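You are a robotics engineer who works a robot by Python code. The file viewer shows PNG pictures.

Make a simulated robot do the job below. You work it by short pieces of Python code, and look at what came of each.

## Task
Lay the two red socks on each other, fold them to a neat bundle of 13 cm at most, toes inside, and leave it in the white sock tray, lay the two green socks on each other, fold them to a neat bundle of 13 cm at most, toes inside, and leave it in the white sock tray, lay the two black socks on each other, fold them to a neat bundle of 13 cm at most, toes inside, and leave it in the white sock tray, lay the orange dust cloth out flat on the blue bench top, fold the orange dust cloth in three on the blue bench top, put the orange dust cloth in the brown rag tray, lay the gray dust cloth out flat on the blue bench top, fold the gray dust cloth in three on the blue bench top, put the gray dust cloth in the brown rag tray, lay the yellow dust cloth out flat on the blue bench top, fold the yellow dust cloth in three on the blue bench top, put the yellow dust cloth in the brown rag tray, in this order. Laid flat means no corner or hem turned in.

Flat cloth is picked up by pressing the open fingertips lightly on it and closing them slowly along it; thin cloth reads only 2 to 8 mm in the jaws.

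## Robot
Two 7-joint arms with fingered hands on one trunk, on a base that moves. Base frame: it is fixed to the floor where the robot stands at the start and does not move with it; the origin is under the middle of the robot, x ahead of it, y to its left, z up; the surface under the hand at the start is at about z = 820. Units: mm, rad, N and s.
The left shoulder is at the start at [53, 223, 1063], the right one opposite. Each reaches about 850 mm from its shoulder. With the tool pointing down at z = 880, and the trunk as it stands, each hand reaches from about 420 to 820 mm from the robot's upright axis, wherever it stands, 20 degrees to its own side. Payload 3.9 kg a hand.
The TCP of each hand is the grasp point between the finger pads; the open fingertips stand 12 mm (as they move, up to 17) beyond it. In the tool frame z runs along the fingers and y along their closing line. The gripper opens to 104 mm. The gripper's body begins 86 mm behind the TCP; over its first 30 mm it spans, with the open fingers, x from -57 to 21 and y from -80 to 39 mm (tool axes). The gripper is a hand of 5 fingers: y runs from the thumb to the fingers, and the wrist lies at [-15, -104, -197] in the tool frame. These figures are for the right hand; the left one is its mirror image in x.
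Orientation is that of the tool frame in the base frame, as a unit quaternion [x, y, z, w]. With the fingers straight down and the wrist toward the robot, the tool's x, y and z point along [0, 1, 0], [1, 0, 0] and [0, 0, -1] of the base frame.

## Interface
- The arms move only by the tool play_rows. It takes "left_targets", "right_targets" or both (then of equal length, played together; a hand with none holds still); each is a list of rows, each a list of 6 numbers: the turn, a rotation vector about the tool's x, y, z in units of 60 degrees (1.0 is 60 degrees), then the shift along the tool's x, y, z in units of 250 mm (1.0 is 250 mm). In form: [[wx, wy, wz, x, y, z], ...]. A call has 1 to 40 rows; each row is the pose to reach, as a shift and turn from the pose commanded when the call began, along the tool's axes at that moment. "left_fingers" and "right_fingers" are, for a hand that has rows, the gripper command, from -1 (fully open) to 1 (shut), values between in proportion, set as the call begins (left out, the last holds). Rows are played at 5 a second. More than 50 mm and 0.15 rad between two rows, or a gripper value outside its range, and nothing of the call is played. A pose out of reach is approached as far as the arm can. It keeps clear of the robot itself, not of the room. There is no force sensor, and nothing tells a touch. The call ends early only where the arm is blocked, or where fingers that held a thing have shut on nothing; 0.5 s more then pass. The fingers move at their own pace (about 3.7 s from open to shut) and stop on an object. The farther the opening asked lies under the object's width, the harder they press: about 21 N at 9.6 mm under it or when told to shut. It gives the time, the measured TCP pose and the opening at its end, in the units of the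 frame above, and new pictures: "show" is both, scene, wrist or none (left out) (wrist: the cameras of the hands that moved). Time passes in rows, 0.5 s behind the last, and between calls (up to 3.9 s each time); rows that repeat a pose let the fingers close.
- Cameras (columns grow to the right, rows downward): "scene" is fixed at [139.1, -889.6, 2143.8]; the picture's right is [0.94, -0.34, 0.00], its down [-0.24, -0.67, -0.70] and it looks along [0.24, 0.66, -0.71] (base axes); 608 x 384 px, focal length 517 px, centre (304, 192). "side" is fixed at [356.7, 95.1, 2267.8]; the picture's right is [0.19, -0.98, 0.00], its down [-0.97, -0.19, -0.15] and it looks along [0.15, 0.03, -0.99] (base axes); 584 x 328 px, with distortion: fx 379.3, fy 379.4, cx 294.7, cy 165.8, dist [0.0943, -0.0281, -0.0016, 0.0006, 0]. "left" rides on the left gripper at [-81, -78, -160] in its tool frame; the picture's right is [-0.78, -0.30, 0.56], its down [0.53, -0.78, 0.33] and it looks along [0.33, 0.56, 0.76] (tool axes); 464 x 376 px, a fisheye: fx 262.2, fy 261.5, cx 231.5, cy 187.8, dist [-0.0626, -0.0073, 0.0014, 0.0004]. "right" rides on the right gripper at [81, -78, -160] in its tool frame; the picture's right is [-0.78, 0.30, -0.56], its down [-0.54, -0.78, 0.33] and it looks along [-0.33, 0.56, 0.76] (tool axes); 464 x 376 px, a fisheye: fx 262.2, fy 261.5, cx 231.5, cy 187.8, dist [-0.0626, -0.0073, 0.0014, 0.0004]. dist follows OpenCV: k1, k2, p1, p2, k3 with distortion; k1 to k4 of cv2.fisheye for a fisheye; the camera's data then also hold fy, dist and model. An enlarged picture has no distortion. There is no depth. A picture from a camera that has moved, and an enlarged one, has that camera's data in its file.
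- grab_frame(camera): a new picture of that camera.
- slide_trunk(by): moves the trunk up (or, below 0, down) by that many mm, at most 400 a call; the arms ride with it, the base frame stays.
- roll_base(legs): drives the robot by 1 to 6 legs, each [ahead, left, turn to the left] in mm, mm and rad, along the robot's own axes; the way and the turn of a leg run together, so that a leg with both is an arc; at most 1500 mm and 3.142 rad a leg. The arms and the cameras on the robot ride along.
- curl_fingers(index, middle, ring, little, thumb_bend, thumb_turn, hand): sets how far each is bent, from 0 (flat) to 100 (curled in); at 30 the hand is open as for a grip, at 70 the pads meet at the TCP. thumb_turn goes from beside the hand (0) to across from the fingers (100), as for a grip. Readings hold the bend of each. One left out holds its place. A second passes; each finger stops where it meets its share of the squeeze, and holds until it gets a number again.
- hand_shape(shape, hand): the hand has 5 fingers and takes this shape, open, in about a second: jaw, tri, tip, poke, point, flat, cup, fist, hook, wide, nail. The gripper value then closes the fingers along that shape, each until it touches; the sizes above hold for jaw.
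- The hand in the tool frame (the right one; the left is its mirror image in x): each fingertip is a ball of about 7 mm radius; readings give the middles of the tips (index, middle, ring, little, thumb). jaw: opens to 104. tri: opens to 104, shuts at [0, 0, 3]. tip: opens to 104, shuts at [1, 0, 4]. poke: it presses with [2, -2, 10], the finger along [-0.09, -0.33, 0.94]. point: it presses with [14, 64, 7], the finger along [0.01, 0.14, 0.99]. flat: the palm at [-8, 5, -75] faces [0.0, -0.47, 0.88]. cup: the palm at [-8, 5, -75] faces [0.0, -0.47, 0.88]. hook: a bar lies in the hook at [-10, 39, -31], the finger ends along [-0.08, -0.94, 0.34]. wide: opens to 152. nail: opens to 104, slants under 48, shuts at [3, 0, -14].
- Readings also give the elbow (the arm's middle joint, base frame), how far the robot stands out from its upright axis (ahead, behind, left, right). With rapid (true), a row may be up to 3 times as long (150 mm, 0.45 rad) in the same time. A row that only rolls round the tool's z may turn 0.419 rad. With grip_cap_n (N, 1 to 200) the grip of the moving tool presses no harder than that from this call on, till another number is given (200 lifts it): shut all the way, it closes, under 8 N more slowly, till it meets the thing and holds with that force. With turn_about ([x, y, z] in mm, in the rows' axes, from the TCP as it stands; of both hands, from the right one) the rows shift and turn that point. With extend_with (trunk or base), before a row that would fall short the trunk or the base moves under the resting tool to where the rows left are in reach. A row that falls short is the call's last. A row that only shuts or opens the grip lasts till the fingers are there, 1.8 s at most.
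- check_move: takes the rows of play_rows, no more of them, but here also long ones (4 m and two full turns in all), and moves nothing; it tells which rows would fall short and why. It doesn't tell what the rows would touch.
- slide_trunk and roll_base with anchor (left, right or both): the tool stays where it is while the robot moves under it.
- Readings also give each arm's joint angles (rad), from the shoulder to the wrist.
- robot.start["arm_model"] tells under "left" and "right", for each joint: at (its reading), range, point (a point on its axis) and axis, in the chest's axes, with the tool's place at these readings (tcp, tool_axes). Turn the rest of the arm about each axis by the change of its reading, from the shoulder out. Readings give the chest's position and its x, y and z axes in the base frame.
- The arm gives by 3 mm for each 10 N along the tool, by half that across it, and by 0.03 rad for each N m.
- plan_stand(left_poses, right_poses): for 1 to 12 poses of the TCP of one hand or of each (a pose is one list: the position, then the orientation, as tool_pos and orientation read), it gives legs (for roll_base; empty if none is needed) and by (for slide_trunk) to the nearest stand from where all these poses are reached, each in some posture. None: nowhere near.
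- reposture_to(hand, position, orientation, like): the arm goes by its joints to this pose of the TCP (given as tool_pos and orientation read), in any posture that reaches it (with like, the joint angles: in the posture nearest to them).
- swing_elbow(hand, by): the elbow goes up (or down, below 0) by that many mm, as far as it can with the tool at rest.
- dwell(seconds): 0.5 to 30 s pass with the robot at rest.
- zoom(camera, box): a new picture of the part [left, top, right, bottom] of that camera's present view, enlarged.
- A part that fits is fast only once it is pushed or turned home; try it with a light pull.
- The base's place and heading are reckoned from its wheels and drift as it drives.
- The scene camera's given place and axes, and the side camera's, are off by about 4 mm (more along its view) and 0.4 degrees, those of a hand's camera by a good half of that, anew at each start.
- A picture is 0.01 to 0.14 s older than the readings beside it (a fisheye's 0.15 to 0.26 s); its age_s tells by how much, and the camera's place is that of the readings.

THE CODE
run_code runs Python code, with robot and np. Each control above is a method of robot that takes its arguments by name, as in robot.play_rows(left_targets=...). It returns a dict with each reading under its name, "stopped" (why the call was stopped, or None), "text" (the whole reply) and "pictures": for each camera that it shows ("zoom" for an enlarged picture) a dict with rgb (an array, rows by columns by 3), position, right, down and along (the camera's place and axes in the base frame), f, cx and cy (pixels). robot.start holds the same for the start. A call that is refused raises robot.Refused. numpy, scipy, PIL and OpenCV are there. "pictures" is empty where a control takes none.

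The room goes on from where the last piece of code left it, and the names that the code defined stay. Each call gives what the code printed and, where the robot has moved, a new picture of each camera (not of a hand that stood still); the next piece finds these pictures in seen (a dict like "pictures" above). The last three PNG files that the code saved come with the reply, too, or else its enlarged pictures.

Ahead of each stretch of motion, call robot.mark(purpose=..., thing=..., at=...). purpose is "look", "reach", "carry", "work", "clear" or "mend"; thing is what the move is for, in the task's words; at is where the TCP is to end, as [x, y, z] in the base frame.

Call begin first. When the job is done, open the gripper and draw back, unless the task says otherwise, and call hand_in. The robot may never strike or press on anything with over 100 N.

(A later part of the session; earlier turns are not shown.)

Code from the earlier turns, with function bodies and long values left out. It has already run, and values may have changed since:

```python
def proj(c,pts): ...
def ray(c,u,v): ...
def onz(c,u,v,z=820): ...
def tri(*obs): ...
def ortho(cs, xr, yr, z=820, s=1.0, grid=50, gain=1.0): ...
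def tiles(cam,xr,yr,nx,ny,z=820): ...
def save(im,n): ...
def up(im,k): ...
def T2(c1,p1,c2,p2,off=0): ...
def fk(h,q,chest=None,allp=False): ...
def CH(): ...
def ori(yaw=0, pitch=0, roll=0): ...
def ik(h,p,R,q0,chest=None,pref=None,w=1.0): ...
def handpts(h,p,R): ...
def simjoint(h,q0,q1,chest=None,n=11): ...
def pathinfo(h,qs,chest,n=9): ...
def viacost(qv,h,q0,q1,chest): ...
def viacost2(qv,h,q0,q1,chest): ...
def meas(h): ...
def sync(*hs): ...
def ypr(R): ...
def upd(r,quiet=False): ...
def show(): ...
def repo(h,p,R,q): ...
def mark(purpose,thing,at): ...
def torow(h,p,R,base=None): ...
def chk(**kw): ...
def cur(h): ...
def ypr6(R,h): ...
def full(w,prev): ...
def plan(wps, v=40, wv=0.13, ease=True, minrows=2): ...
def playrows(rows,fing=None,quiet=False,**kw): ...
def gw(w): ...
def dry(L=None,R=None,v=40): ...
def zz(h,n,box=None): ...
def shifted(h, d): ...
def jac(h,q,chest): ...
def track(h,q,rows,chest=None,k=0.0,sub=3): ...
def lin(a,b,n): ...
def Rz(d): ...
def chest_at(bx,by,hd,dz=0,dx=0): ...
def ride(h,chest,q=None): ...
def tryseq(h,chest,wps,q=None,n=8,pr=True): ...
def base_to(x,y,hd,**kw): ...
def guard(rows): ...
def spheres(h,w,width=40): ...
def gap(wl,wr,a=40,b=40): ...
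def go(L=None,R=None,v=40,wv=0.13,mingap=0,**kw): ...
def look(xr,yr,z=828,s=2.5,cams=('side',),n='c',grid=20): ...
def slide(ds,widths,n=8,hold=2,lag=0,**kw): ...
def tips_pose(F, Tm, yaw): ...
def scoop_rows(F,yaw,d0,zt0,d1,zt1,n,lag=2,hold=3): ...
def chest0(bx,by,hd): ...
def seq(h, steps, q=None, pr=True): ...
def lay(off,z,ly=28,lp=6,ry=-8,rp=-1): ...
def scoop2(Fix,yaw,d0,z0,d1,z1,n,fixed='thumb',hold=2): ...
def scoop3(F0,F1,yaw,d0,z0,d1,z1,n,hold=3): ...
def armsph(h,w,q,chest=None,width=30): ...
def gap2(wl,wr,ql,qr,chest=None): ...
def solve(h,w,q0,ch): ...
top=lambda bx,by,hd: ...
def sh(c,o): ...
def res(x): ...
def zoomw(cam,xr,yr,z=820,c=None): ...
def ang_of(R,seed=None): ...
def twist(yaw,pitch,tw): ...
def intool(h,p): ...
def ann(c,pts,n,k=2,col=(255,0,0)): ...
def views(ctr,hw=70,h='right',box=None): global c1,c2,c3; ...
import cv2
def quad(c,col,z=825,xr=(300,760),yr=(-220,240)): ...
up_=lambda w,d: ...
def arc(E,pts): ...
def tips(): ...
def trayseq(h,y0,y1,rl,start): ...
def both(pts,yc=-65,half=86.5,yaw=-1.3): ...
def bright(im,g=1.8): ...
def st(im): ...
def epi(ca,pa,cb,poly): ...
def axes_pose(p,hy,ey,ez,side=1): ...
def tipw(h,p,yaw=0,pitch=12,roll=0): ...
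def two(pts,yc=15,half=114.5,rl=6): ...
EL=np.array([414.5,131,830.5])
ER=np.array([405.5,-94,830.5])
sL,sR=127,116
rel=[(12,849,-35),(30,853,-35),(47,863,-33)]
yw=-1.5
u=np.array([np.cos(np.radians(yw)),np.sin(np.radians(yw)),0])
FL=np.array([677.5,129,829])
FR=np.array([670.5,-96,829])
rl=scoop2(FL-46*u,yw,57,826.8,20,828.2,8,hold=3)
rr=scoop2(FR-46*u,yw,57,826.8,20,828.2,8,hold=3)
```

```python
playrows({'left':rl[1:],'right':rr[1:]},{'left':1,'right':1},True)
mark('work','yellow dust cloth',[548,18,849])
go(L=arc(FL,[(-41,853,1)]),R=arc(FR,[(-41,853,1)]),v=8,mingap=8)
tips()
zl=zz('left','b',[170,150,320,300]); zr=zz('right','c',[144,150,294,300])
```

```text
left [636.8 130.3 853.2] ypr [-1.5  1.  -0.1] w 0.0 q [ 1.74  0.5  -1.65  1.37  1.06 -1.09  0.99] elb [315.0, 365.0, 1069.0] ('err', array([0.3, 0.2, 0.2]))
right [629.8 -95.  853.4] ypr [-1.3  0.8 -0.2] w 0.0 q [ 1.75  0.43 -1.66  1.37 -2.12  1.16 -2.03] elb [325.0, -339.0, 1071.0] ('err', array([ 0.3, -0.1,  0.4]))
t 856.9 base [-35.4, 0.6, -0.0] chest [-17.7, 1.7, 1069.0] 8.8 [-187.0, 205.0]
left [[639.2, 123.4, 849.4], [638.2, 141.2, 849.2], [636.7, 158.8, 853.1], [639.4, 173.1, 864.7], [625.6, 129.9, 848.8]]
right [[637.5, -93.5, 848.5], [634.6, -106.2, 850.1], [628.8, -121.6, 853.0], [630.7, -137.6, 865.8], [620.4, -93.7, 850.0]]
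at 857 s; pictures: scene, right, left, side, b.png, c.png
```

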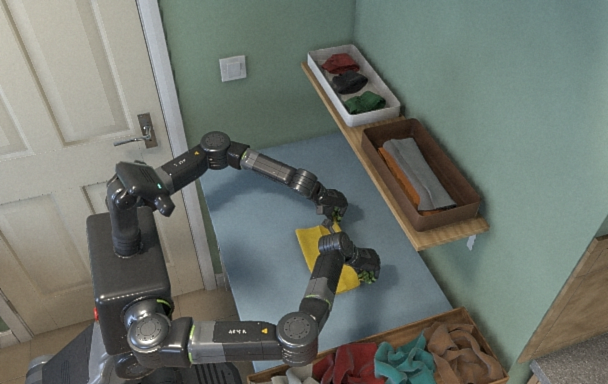

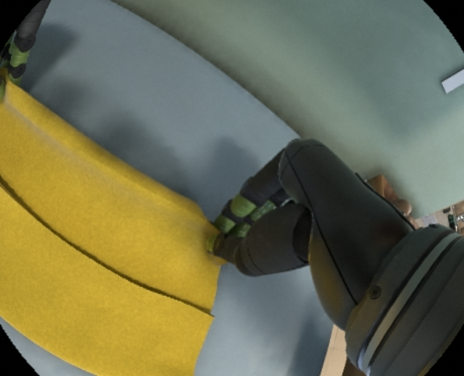

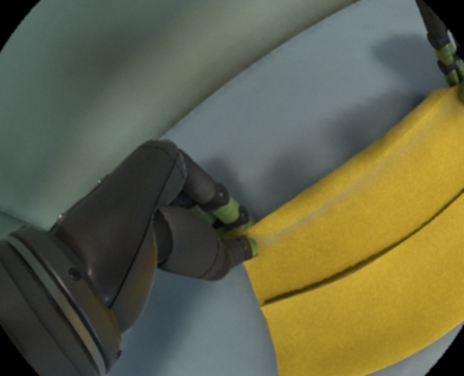

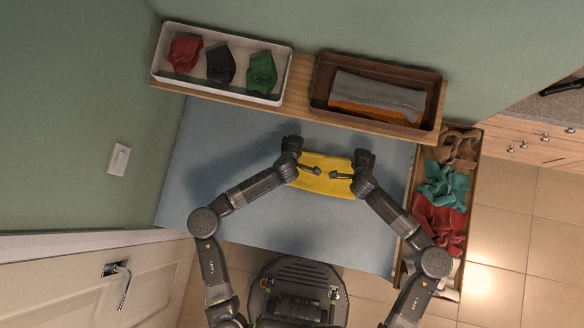

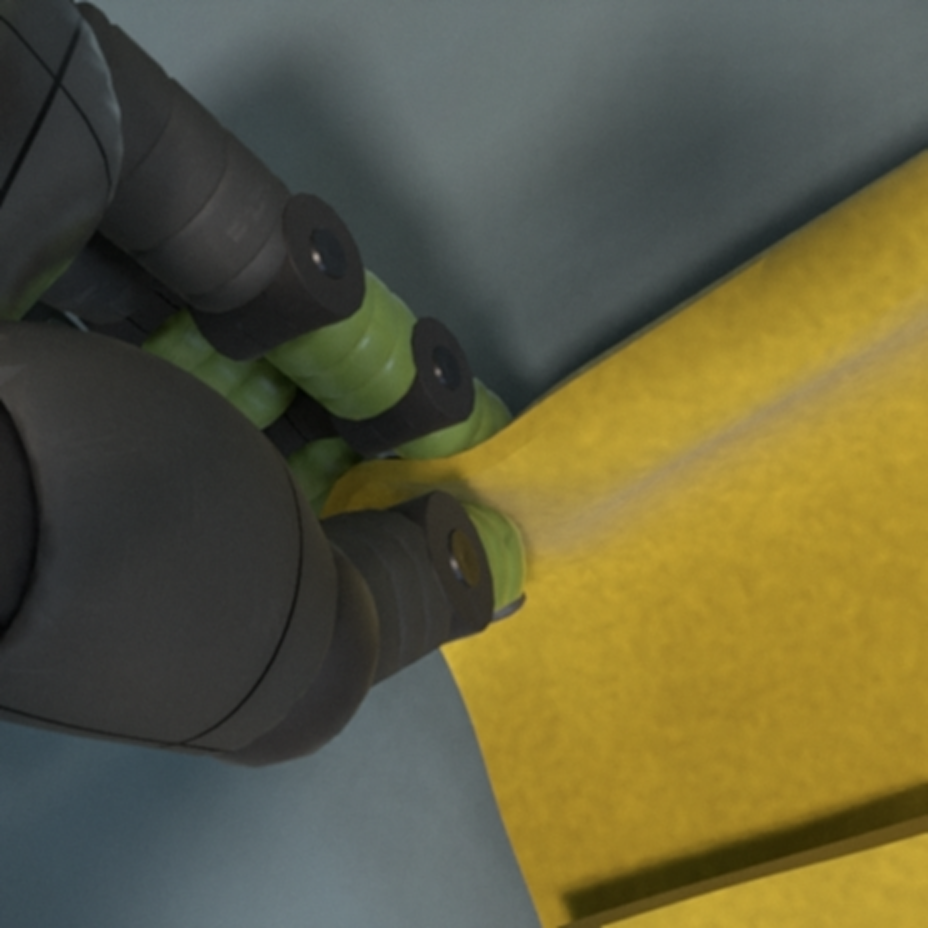

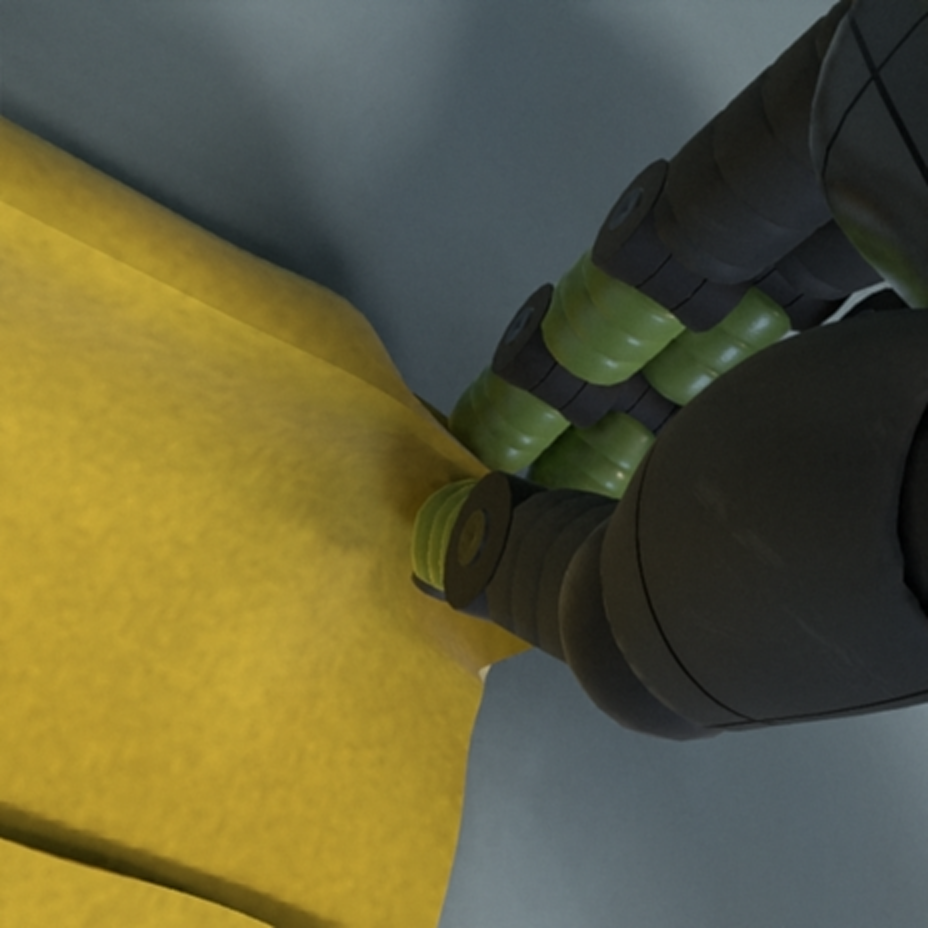

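```python
pts=[(-54,873,6),(-78,883,11),(-102,874,16),(-120,855,20)]
go(L=arc(FL,pts),R=arc(FR,pts),v=[12,12,11,8],mingap=8)
tips()
look((450,650),(-150,180),z=832,s=2.4,cams=('side','scene'),n='a');
z1=zoomw('scene',(490,610),(-135,-60),845); save(up(st(z1['rgb']),2),'b')
zl=zz('left','c',[200,60,464,324]);
```

```text
left [558.7 132.8 855. ] ypr [-1.4 19.9 -0.1] w 0.0 q [ 1.68  0.73 -1.71  1.96  0.48 -1.2   1.5 ] elb [275.0, 428.0, 1050.0] ('err', array([1.2, 0.7, 0. ]))
right [550.6 -93.2 855.2] ypr [-1.4 19.8 -0. ] w 0.0 q [ 1.73  0.6  -1.77  1.95 -2.65  1.31 -1.52] elb [300.0, -391.0, 1062.0] ('err', array([ 0.1, -0.3,  0.2]))
t 860.5 base [-35.5, 0.6, -0.0] chest [-18.4, 1.8, 1068.4] 8.8 [-187.0, 205.0]
left [[562.5, 125.0, 852.1], [561.4, 143.6, 851.6], [558.7, 161.3, 854.7], [557.4, 175.7, 866.4], [549.5, 132.3, 847.2]]
right [[559.3, -85.6, 853.7], [556.2, -104.4, 853.7], [549.7, -119.8, 854.6], [547.3, -135.7, 867.5], [545.0, -90.6, 848.5]]
at 861 s; pictures: scene, right, left, side, a.png, b.png, c.png
```

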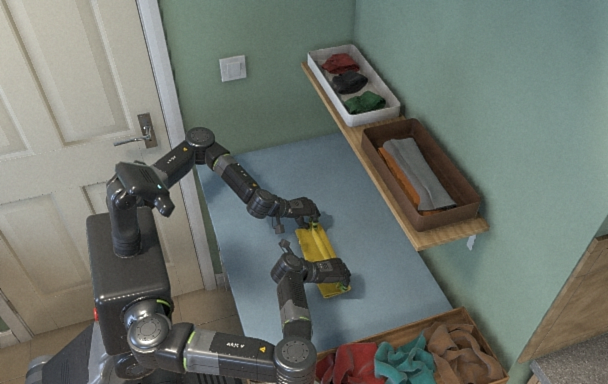

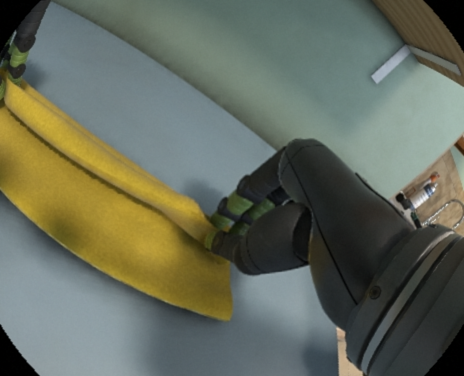

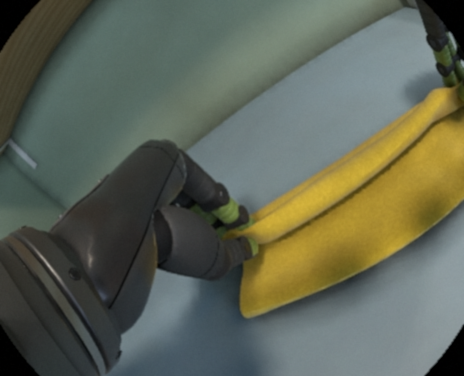

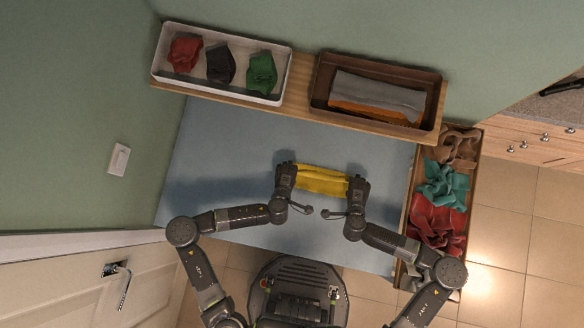

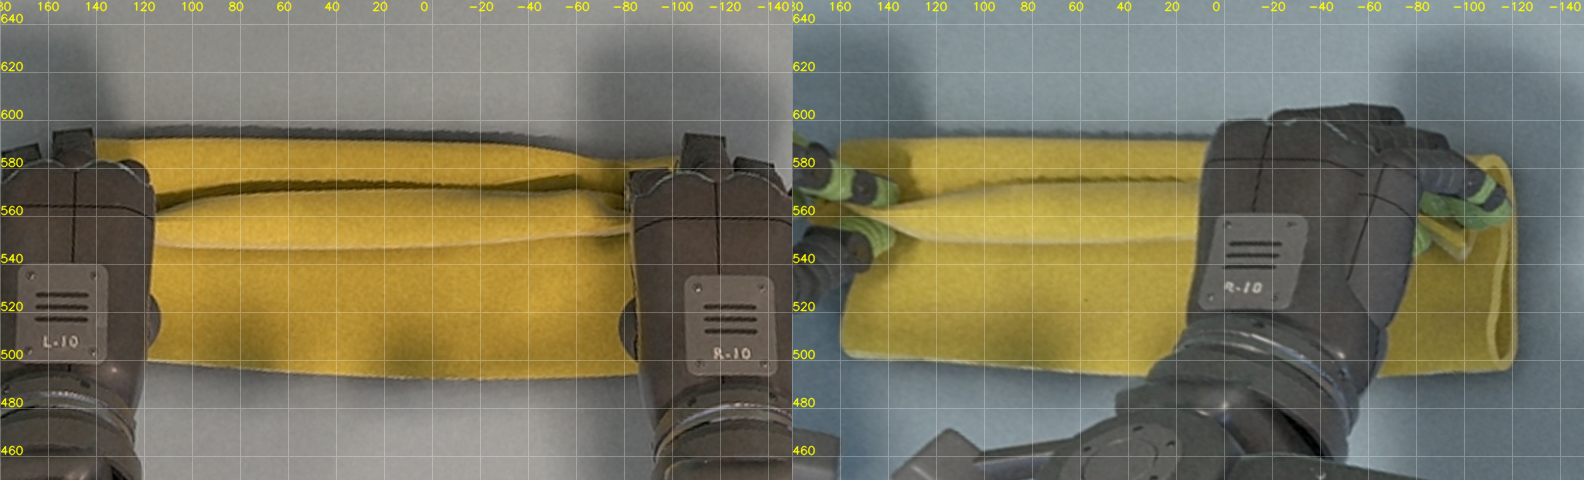

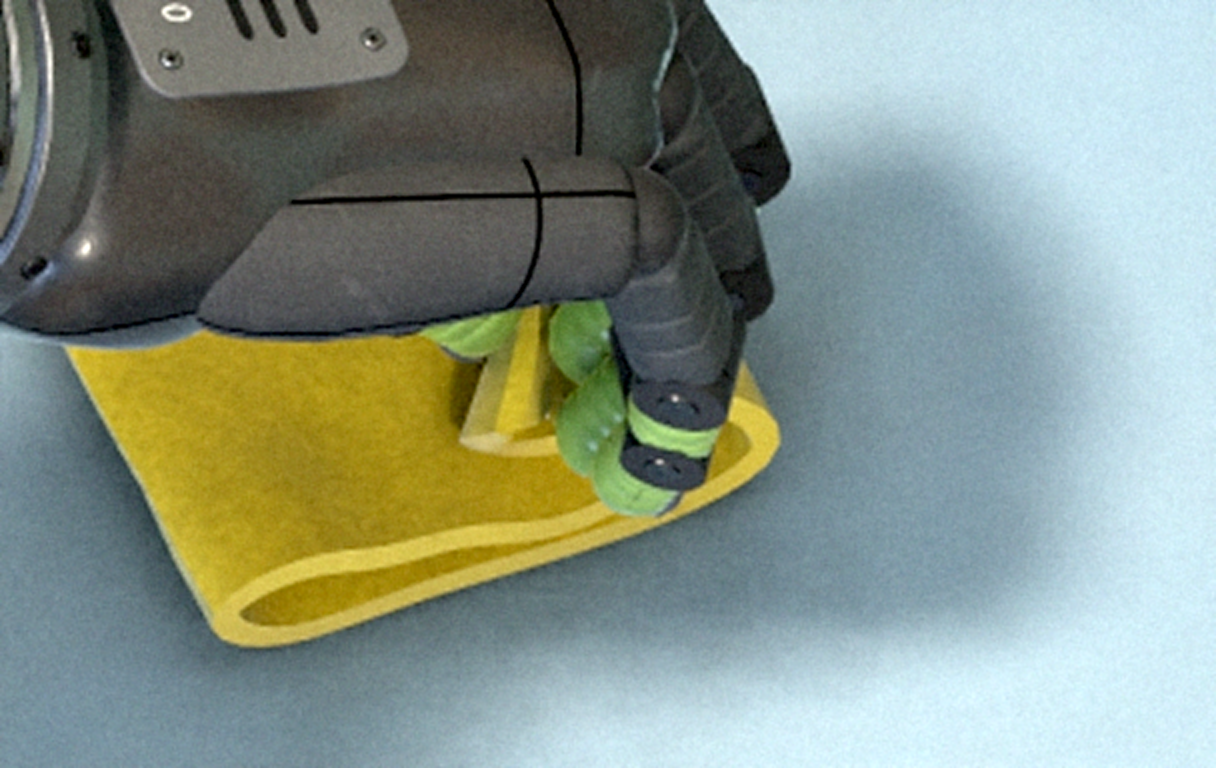

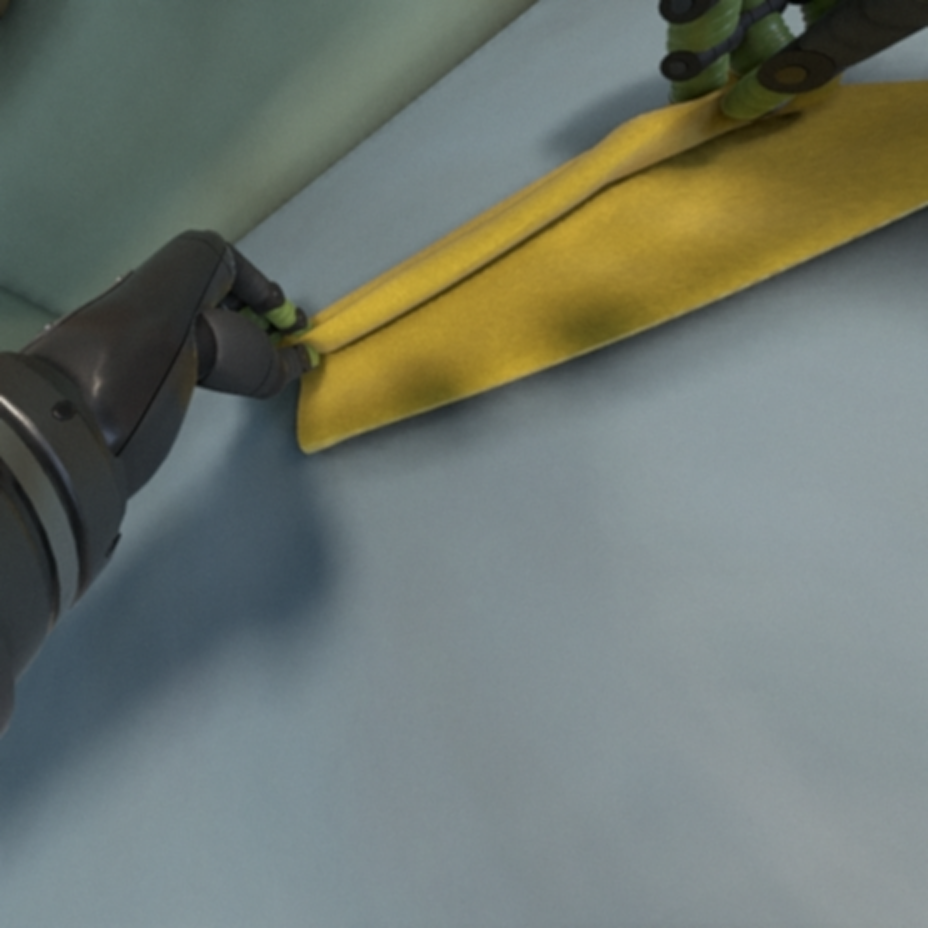

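```python
sL,sR=-129,-128
go(L=arc(FL,[(sL,850,20)]),R=arc(FR,[(sR,850,20)]),v=5,mingap=8,quiet=True)
mark('clear','yellow dust cloth',[470,18,890])
rel=[(-12,853,20),(-30,857,20),(-47,866,18)]
go(L=arc(FL,[(sL+a,b,c) for a,b,c in rel]),R=arc(FR,[(sR+a,b,c) for a,b,c in rel]),v=[3,4.5,7],wl=30,wr=30,mingap=8,quiet=True)
go(L=[[478,125,895,yw,12,-5]],R=[[474,-90,895,yw,12,5]],v=14,wl=40,wr=40,mingap=8)
look((450,650),(-150,180),z=832,s=2.4,cams=('side','scene'),n='a');
look((450,650),(-150,180),z=835,s=2.4,cams=('left','right'),n='b');
z1=zoomw('scene',(490,610),(-135,-60),835); save(up(st(z1['rgb']),2),'c')
```

```text
left [478.5 125.1 895. ] ypr [-1.6 12.3 -5. ] w 38.3 q [ 1.78  0.82 -1.63  2.2   0.74 -1.32  1.52] elb [255.0, 451.0, 1076.0] ('err', array([0.5, 0.1, 0. ]))
right [474.3 -89.9 894.7] ypr [-1.5 12.   4.6] w 38.9 q [ 1.8   0.69 -1.66  2.18 -2.4   1.44 -1.5 ] elb [284.0, -414.0, 1084.0] ('err', array([ 0.3,  0.1, -0.3]))
t 866.1 base [-35.5, 0.6, -0.0] chest [-19.2, 1.7, 1069.0] 8.7 [-187.0, 205.0]
at 866 s; pictures: scene, right, left, side, a.png, b.png, c.png
```

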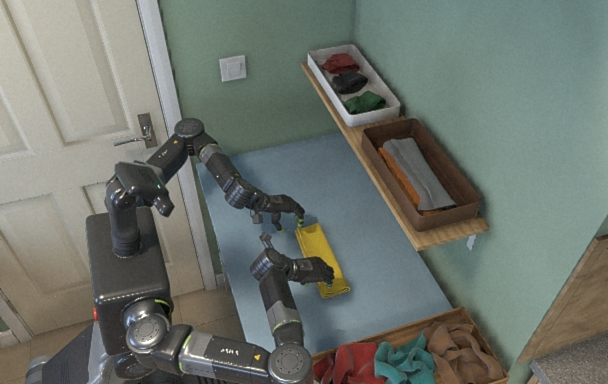

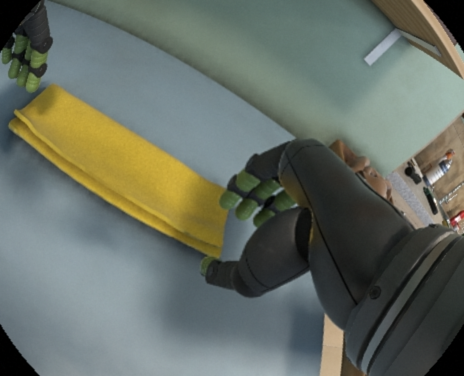

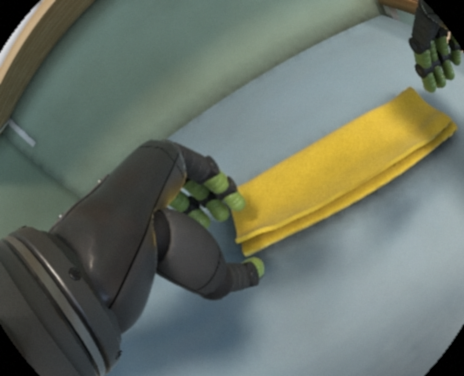

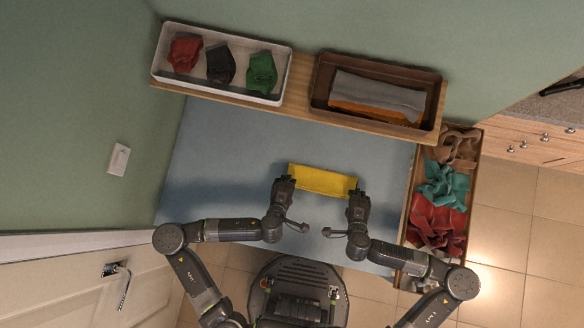

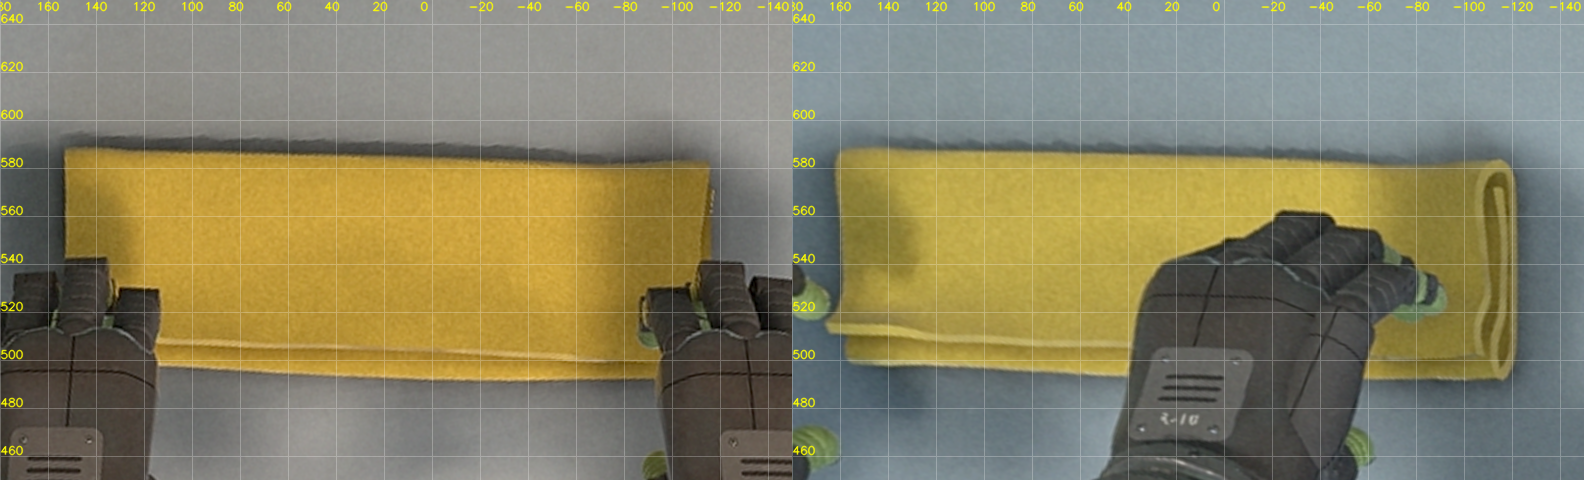

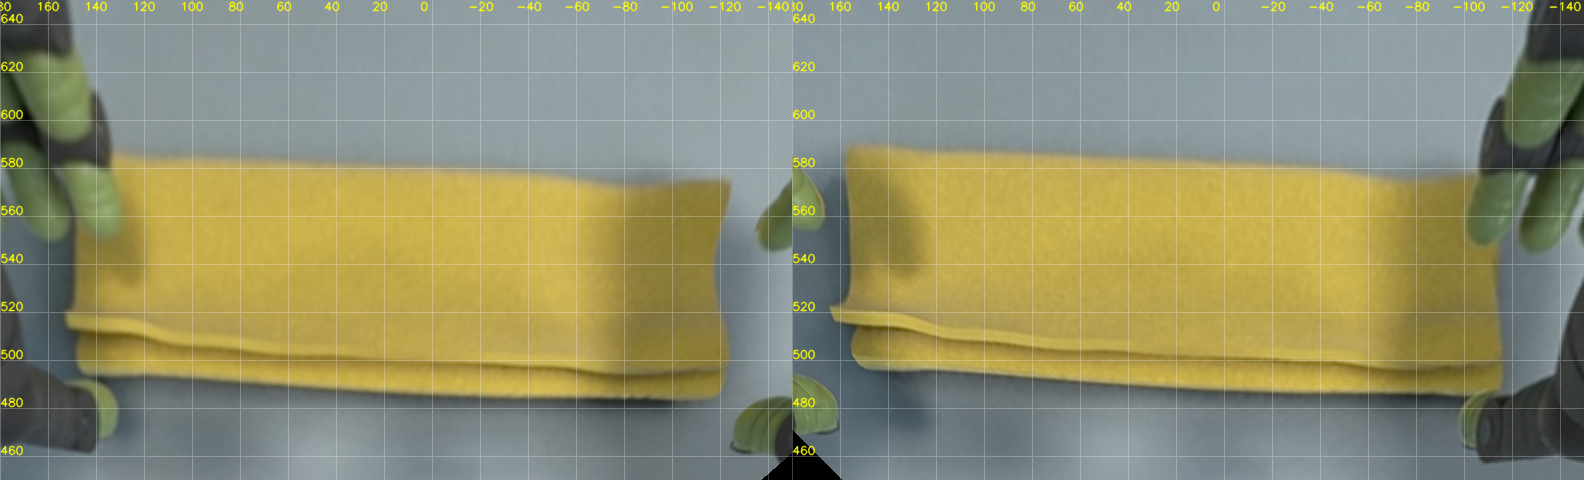

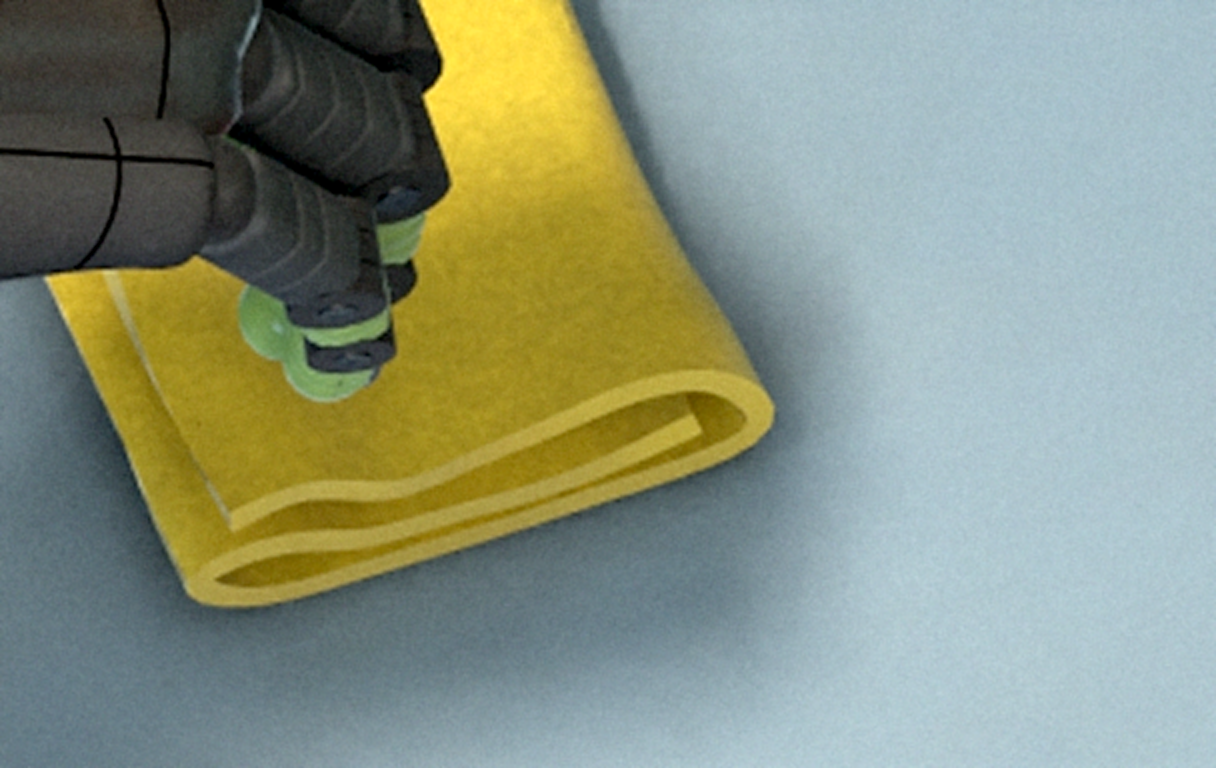

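```python
yw=-1.6; u=np.array([np.cos(np.radians(yw)),np.sin(np.radians(yw)),0])
PL=np.array([496.5,104.5,836])+43*u; PR=np.array([491,-68.5,836])+43*u
rl=scoop3(PL,PL-2*u,yw,55,827.2,20,830,7); rr=scoop3(PR,PR-2*u,yw,55,827.2,20,830,7)
rl[:,5]=-9; rr[:,5]=9
print(rl[0].round(1),rl[-1].round(1),rr[0].round(1),gap(rl[0],rr[0],41,41),gap(rl[-1],rr[-1],6,6))
mark('reach','yellow dust cloth',list((rl[-1][:3]+rr[-1][:3])/2))
go(L=[up_(rl[0],24),list(rl[0])],R=[up_(rr[0],24),list(rr[0])],v=[12,6],wl=42,wr=42,mingap=2)
tips()
zl=zz('left','b',[170,170,320,320]); zr=zz('right','c',[144,170,294,320])
```

```text
[511.4 104.1 835.1  -1.6   9.1  -9. ] [526.5 103.7 836.4  -1.6  16.7  -9. ] [505.9 -68.9 835.1  -1.6   9.1   9. ] 7.2769982708332535 2.6195137340856434
left [512.3 104.5 837.1] ypr [-1.7  9.6 -9. ] w 41.6 q [ 1.65  0.74 -1.66  2.02  0.66 -1.16  1.53] elb [271.0, 433.0, 1044.0] ('err', array([0.9, 0.4, 2. ]))
right [506.3 -69.4 837.2] ypr [-1.6  9.3  8.7] w 41.9 q [ 1.67  0.64 -1.69  2.01 -2.49  1.27 -1.48] elb [294.0, -399.0, 1048.0] ('err', array([ 0.4, -0.5,  2.1]))
t 868.5 base [-35.5, 0.6, -0.0] chest [-20.2, 1.6, 1070.0] 8.6 [-187.0, 205.0]
left [[540.9, 97.5, 838.9], [540.7, 114.2, 836.3], [540.3, 132.3, 837.7], [541.8, 148.2, 849.2], [483.7, 103.2, 829.0]]
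right [[534.7, -64.0, 838.9], [534.5, -81.0, 836.6], [532.9, -96.8, 837.7], [532.6, -115.4, 846.4], [480.0, -67.6, 830.2]]
at 869 s; pictures: scene, right, left, side, b.png, c.png
```

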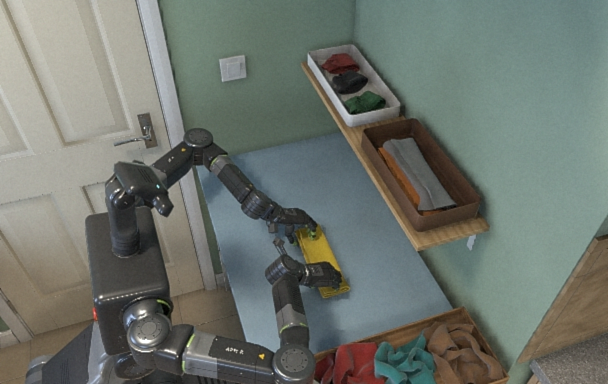

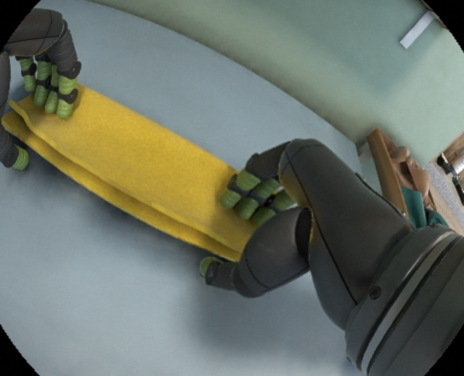

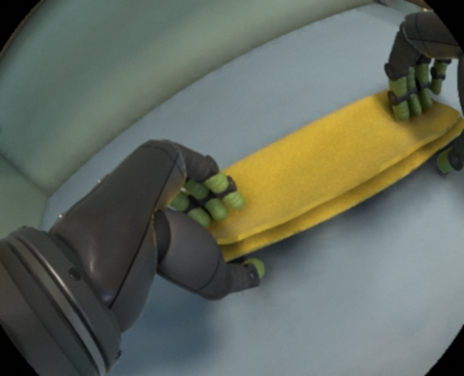

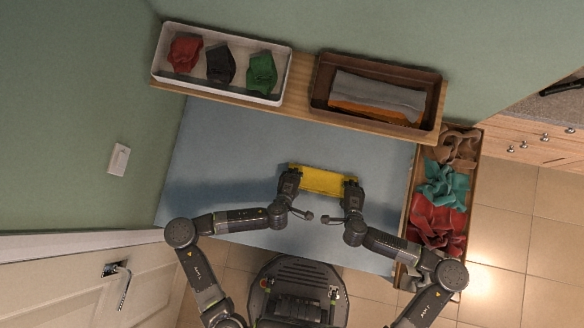

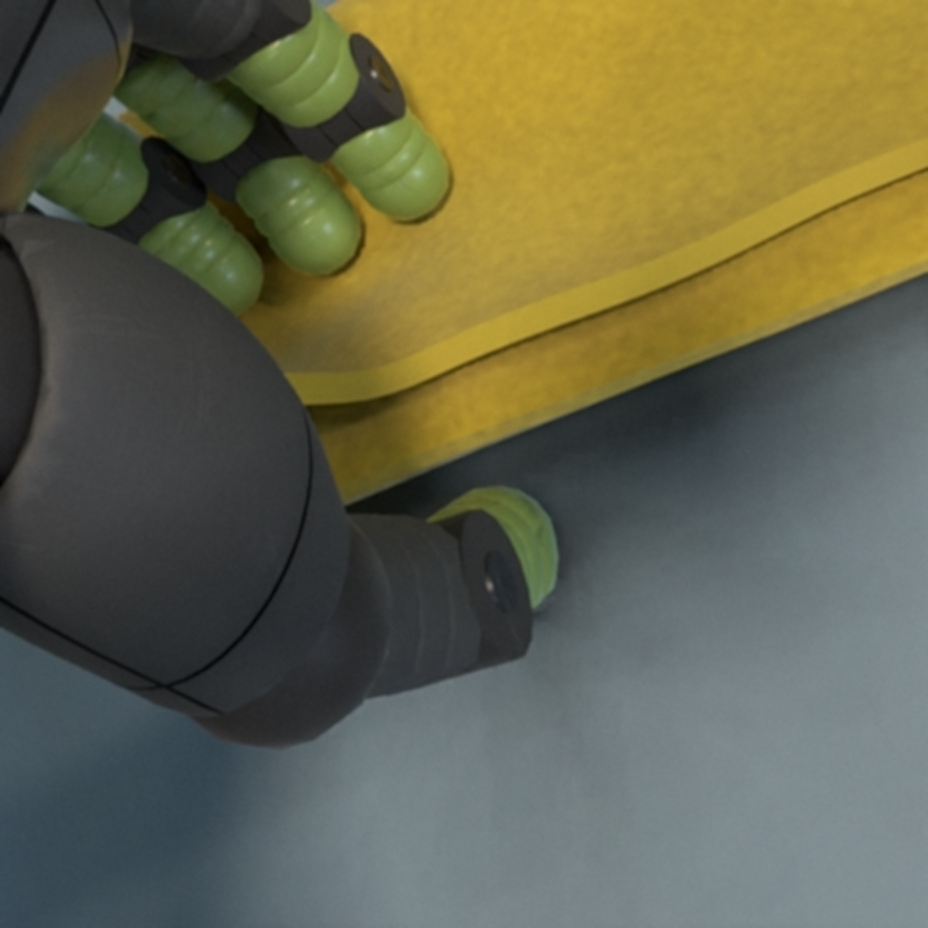

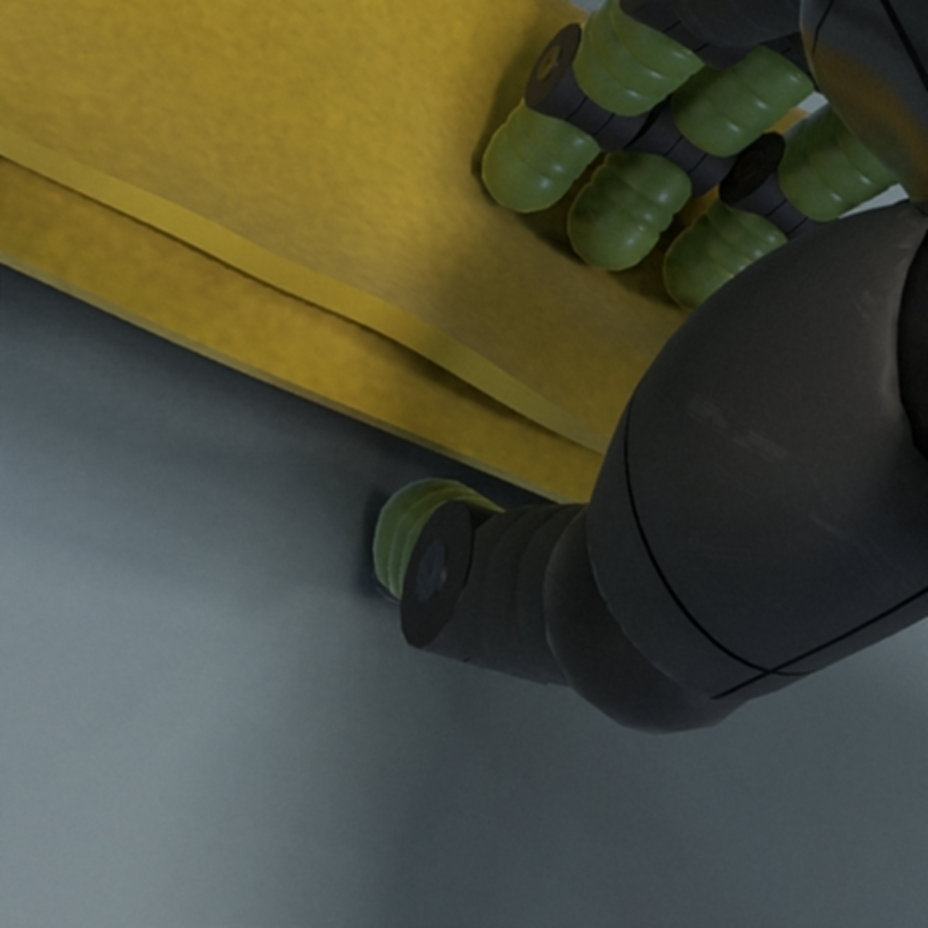

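```python
playrows({'left':rl[1:],'right':rr[1:]},{'left':1,'right':1},True)
mark('carry','yellow dust cloth',[755,-70,1235])
go(L=[[532,104,862,yw,14,-9.5],[533,100,916,yw,10,-9]],R=[[527,-69,862,yw,14,9.5],[528,-73,916,yw,10,9]],v=[8,14],mingap=1)
tips()
zl=zz('left','b',[200,60,464,300]); zr=zz('right','c',[0,60,264,300])
z1=zoomw('scene',(490,570),(-135,-60),895); save(up(st(z1['rgb']),2),'a')
```

```text
left [534.1 100.5 916.1] ypr [-1.8 10.2 -9.1] w 0.0 q [ 1.79  0.72 -1.58  1.96  0.87 -1.21  1.41] elb [277.0, 426.0, 1082.0] ('err', array([1.1, 0.5, 0.1]))
right [528.8 -73.  916.1] ypr [-1.5 10.1  8.8] w 0.0 q [ 1.82  0.64 -1.61  1.96 -2.29  1.29 -1.61] elb [293.0, -399.0, 1091.0] ('err', array([0.8, 0. , 0.1]))
t 873.5 base [-35.4, 0.6, -0.0] chest [-18.6, 1.8, 1069.1] 8.7 [-187.0, 205.0]
left [[535.9, 92.6, 913.7], [539.2, 110.9, 911.5], [532.1, 127.7, 911.8], [534.1, 145.1, 921.3], [519.8, 99.5, 910.3]]
right [[536.1, -66.9, 913.0], [536.3, -83.4, 911.9], [526.3, -99.2, 912.8], [528.1, -117.8, 921.9], [517.3, -71.4, 910.7]]
at 875 s; pictures: scene, right, left, side, b.png, c.png, a.png
```

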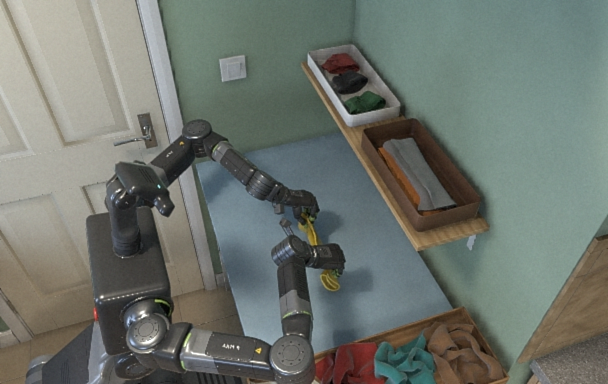

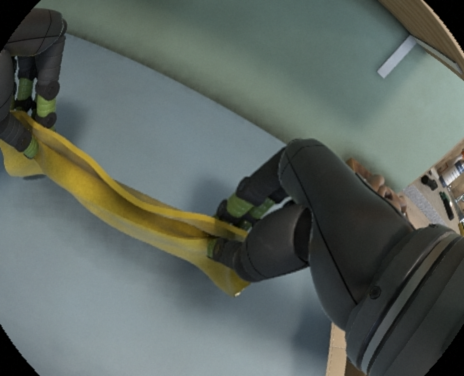

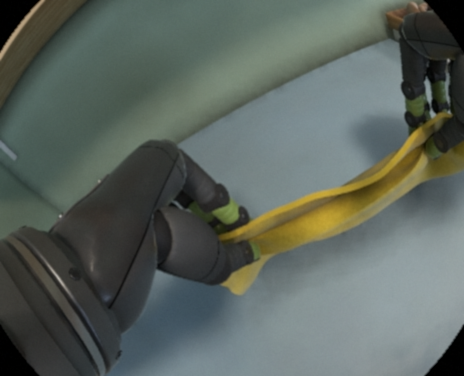

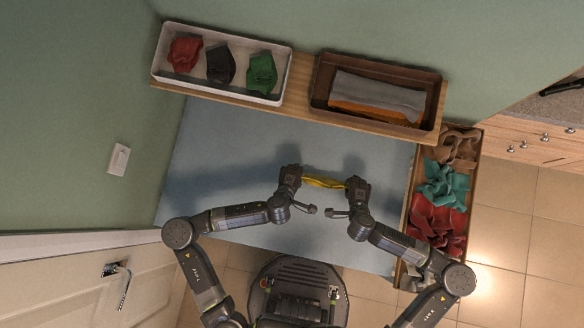

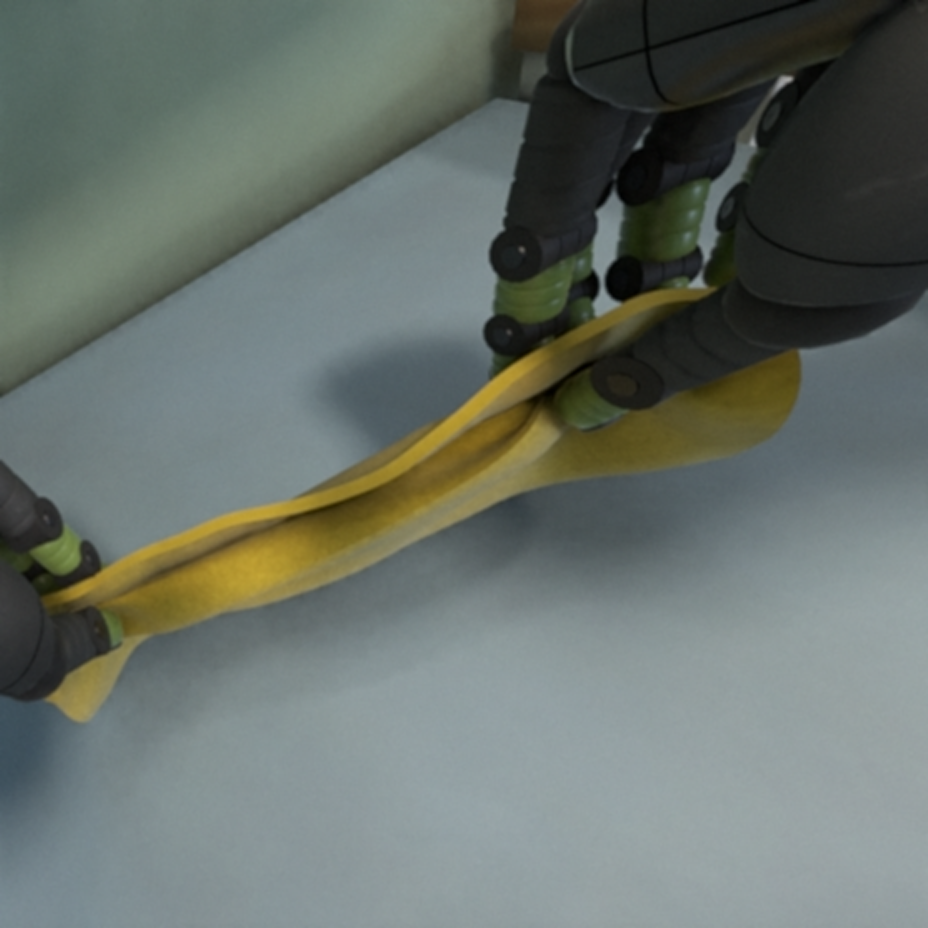

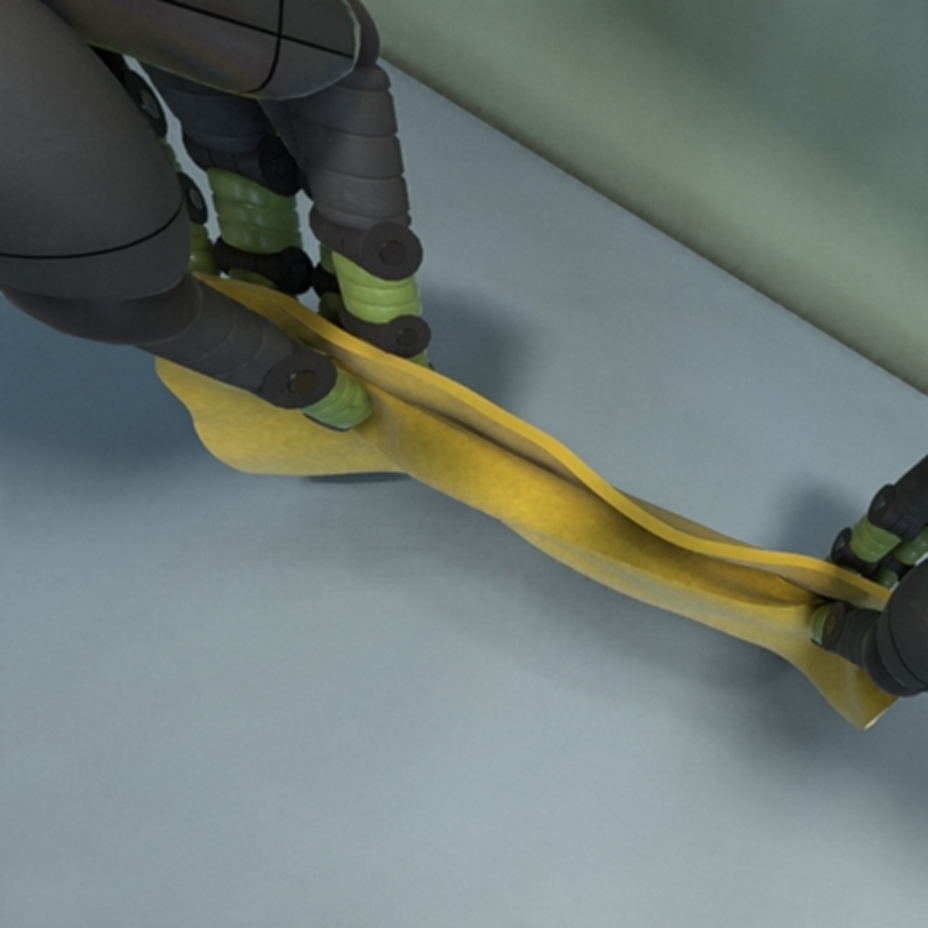

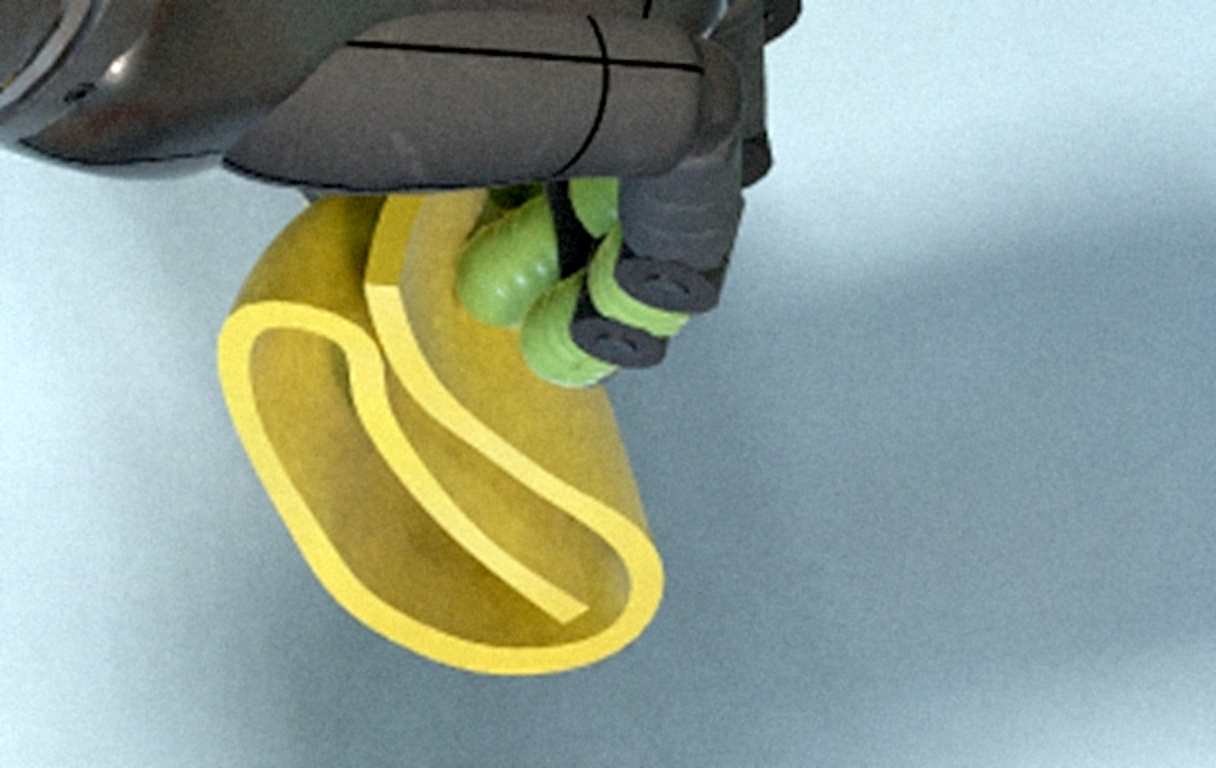

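```python
go(L=[[524,72,1040,-1,10,-9],[512,50,1147,-1,10,-9]],R=[[520,-101,1040,-1,10,9],[508,-123,1147,-1,10,9]],v=30,mingap=1)
r=robot.slide_trunk(by=200); upd(r,True); sync()
base_to(36,-30,0)
ims=look((660,870),(-250,130),z=1241,cams=('left','right'),n='d'); save(np.vstack([cv2.resize(i,None,fx=.8,fy=.8) for i in ims]),'d')
look((540,860),(-250,130),z=1212,s=2.5,cams=('side',),n='a');
z1=zoomw('scene',(550,630),(-220,-150),1310); save(up(st(z1['rgb']),2),'b')
```

```text
left [ 512.4   50.3 1146.9] ypr [-1.2 10.1 -9.1] w 0.0 q [ 2.2   0.49 -1.37  1.66  1.32 -1.51  1.23] elb [281.0, 361.0, 1204.0] ('err', array([ 0.4,  0.3, -0.1]))
right [ 508.3 -123.  1147.1] ypr [-1.  10.   8.9] w 0.0 q [ 2.19  0.68 -1.35  1.74 -1.8   1.53 -1.99] elb [255.0, -411.0, 1190.0] ('err', array([0.3, 0. , 0.1]))
t 878.3 base [-35.5, 0.6, -0.0] chest [-19.0, 1.1, 1069.3] 8.7 [-187.0, 205.0]
left [ 585.7   19.7 1346.9] ypr [-1.1 10.  -9. ] w 0.0 q [ 1.71  0.32 -0.93  1.52  0.95 -1.74  1.  ] elb [360.1, 283.0, 1327.0] ('err', array([0., 0., 0.]))
right [ 582.2 -154.2 1346.8] ypr [-1.   9.9  9.1] w 0.0 q [ 1.94  0.62 -1.29  1.61 -1.88  1.51 -2.08] elb [307.0, -425.0, 1379.0] ('err', array([0., 0., 0.]))
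t 883.4 base [40.1, -26.4, 0.0] chest [12.5, -29.9, 1271.7] 0.2 [-386.0, 5.0]
at 884 s; pictures: scene, right, left, side, d.png, a.png, b.png
```

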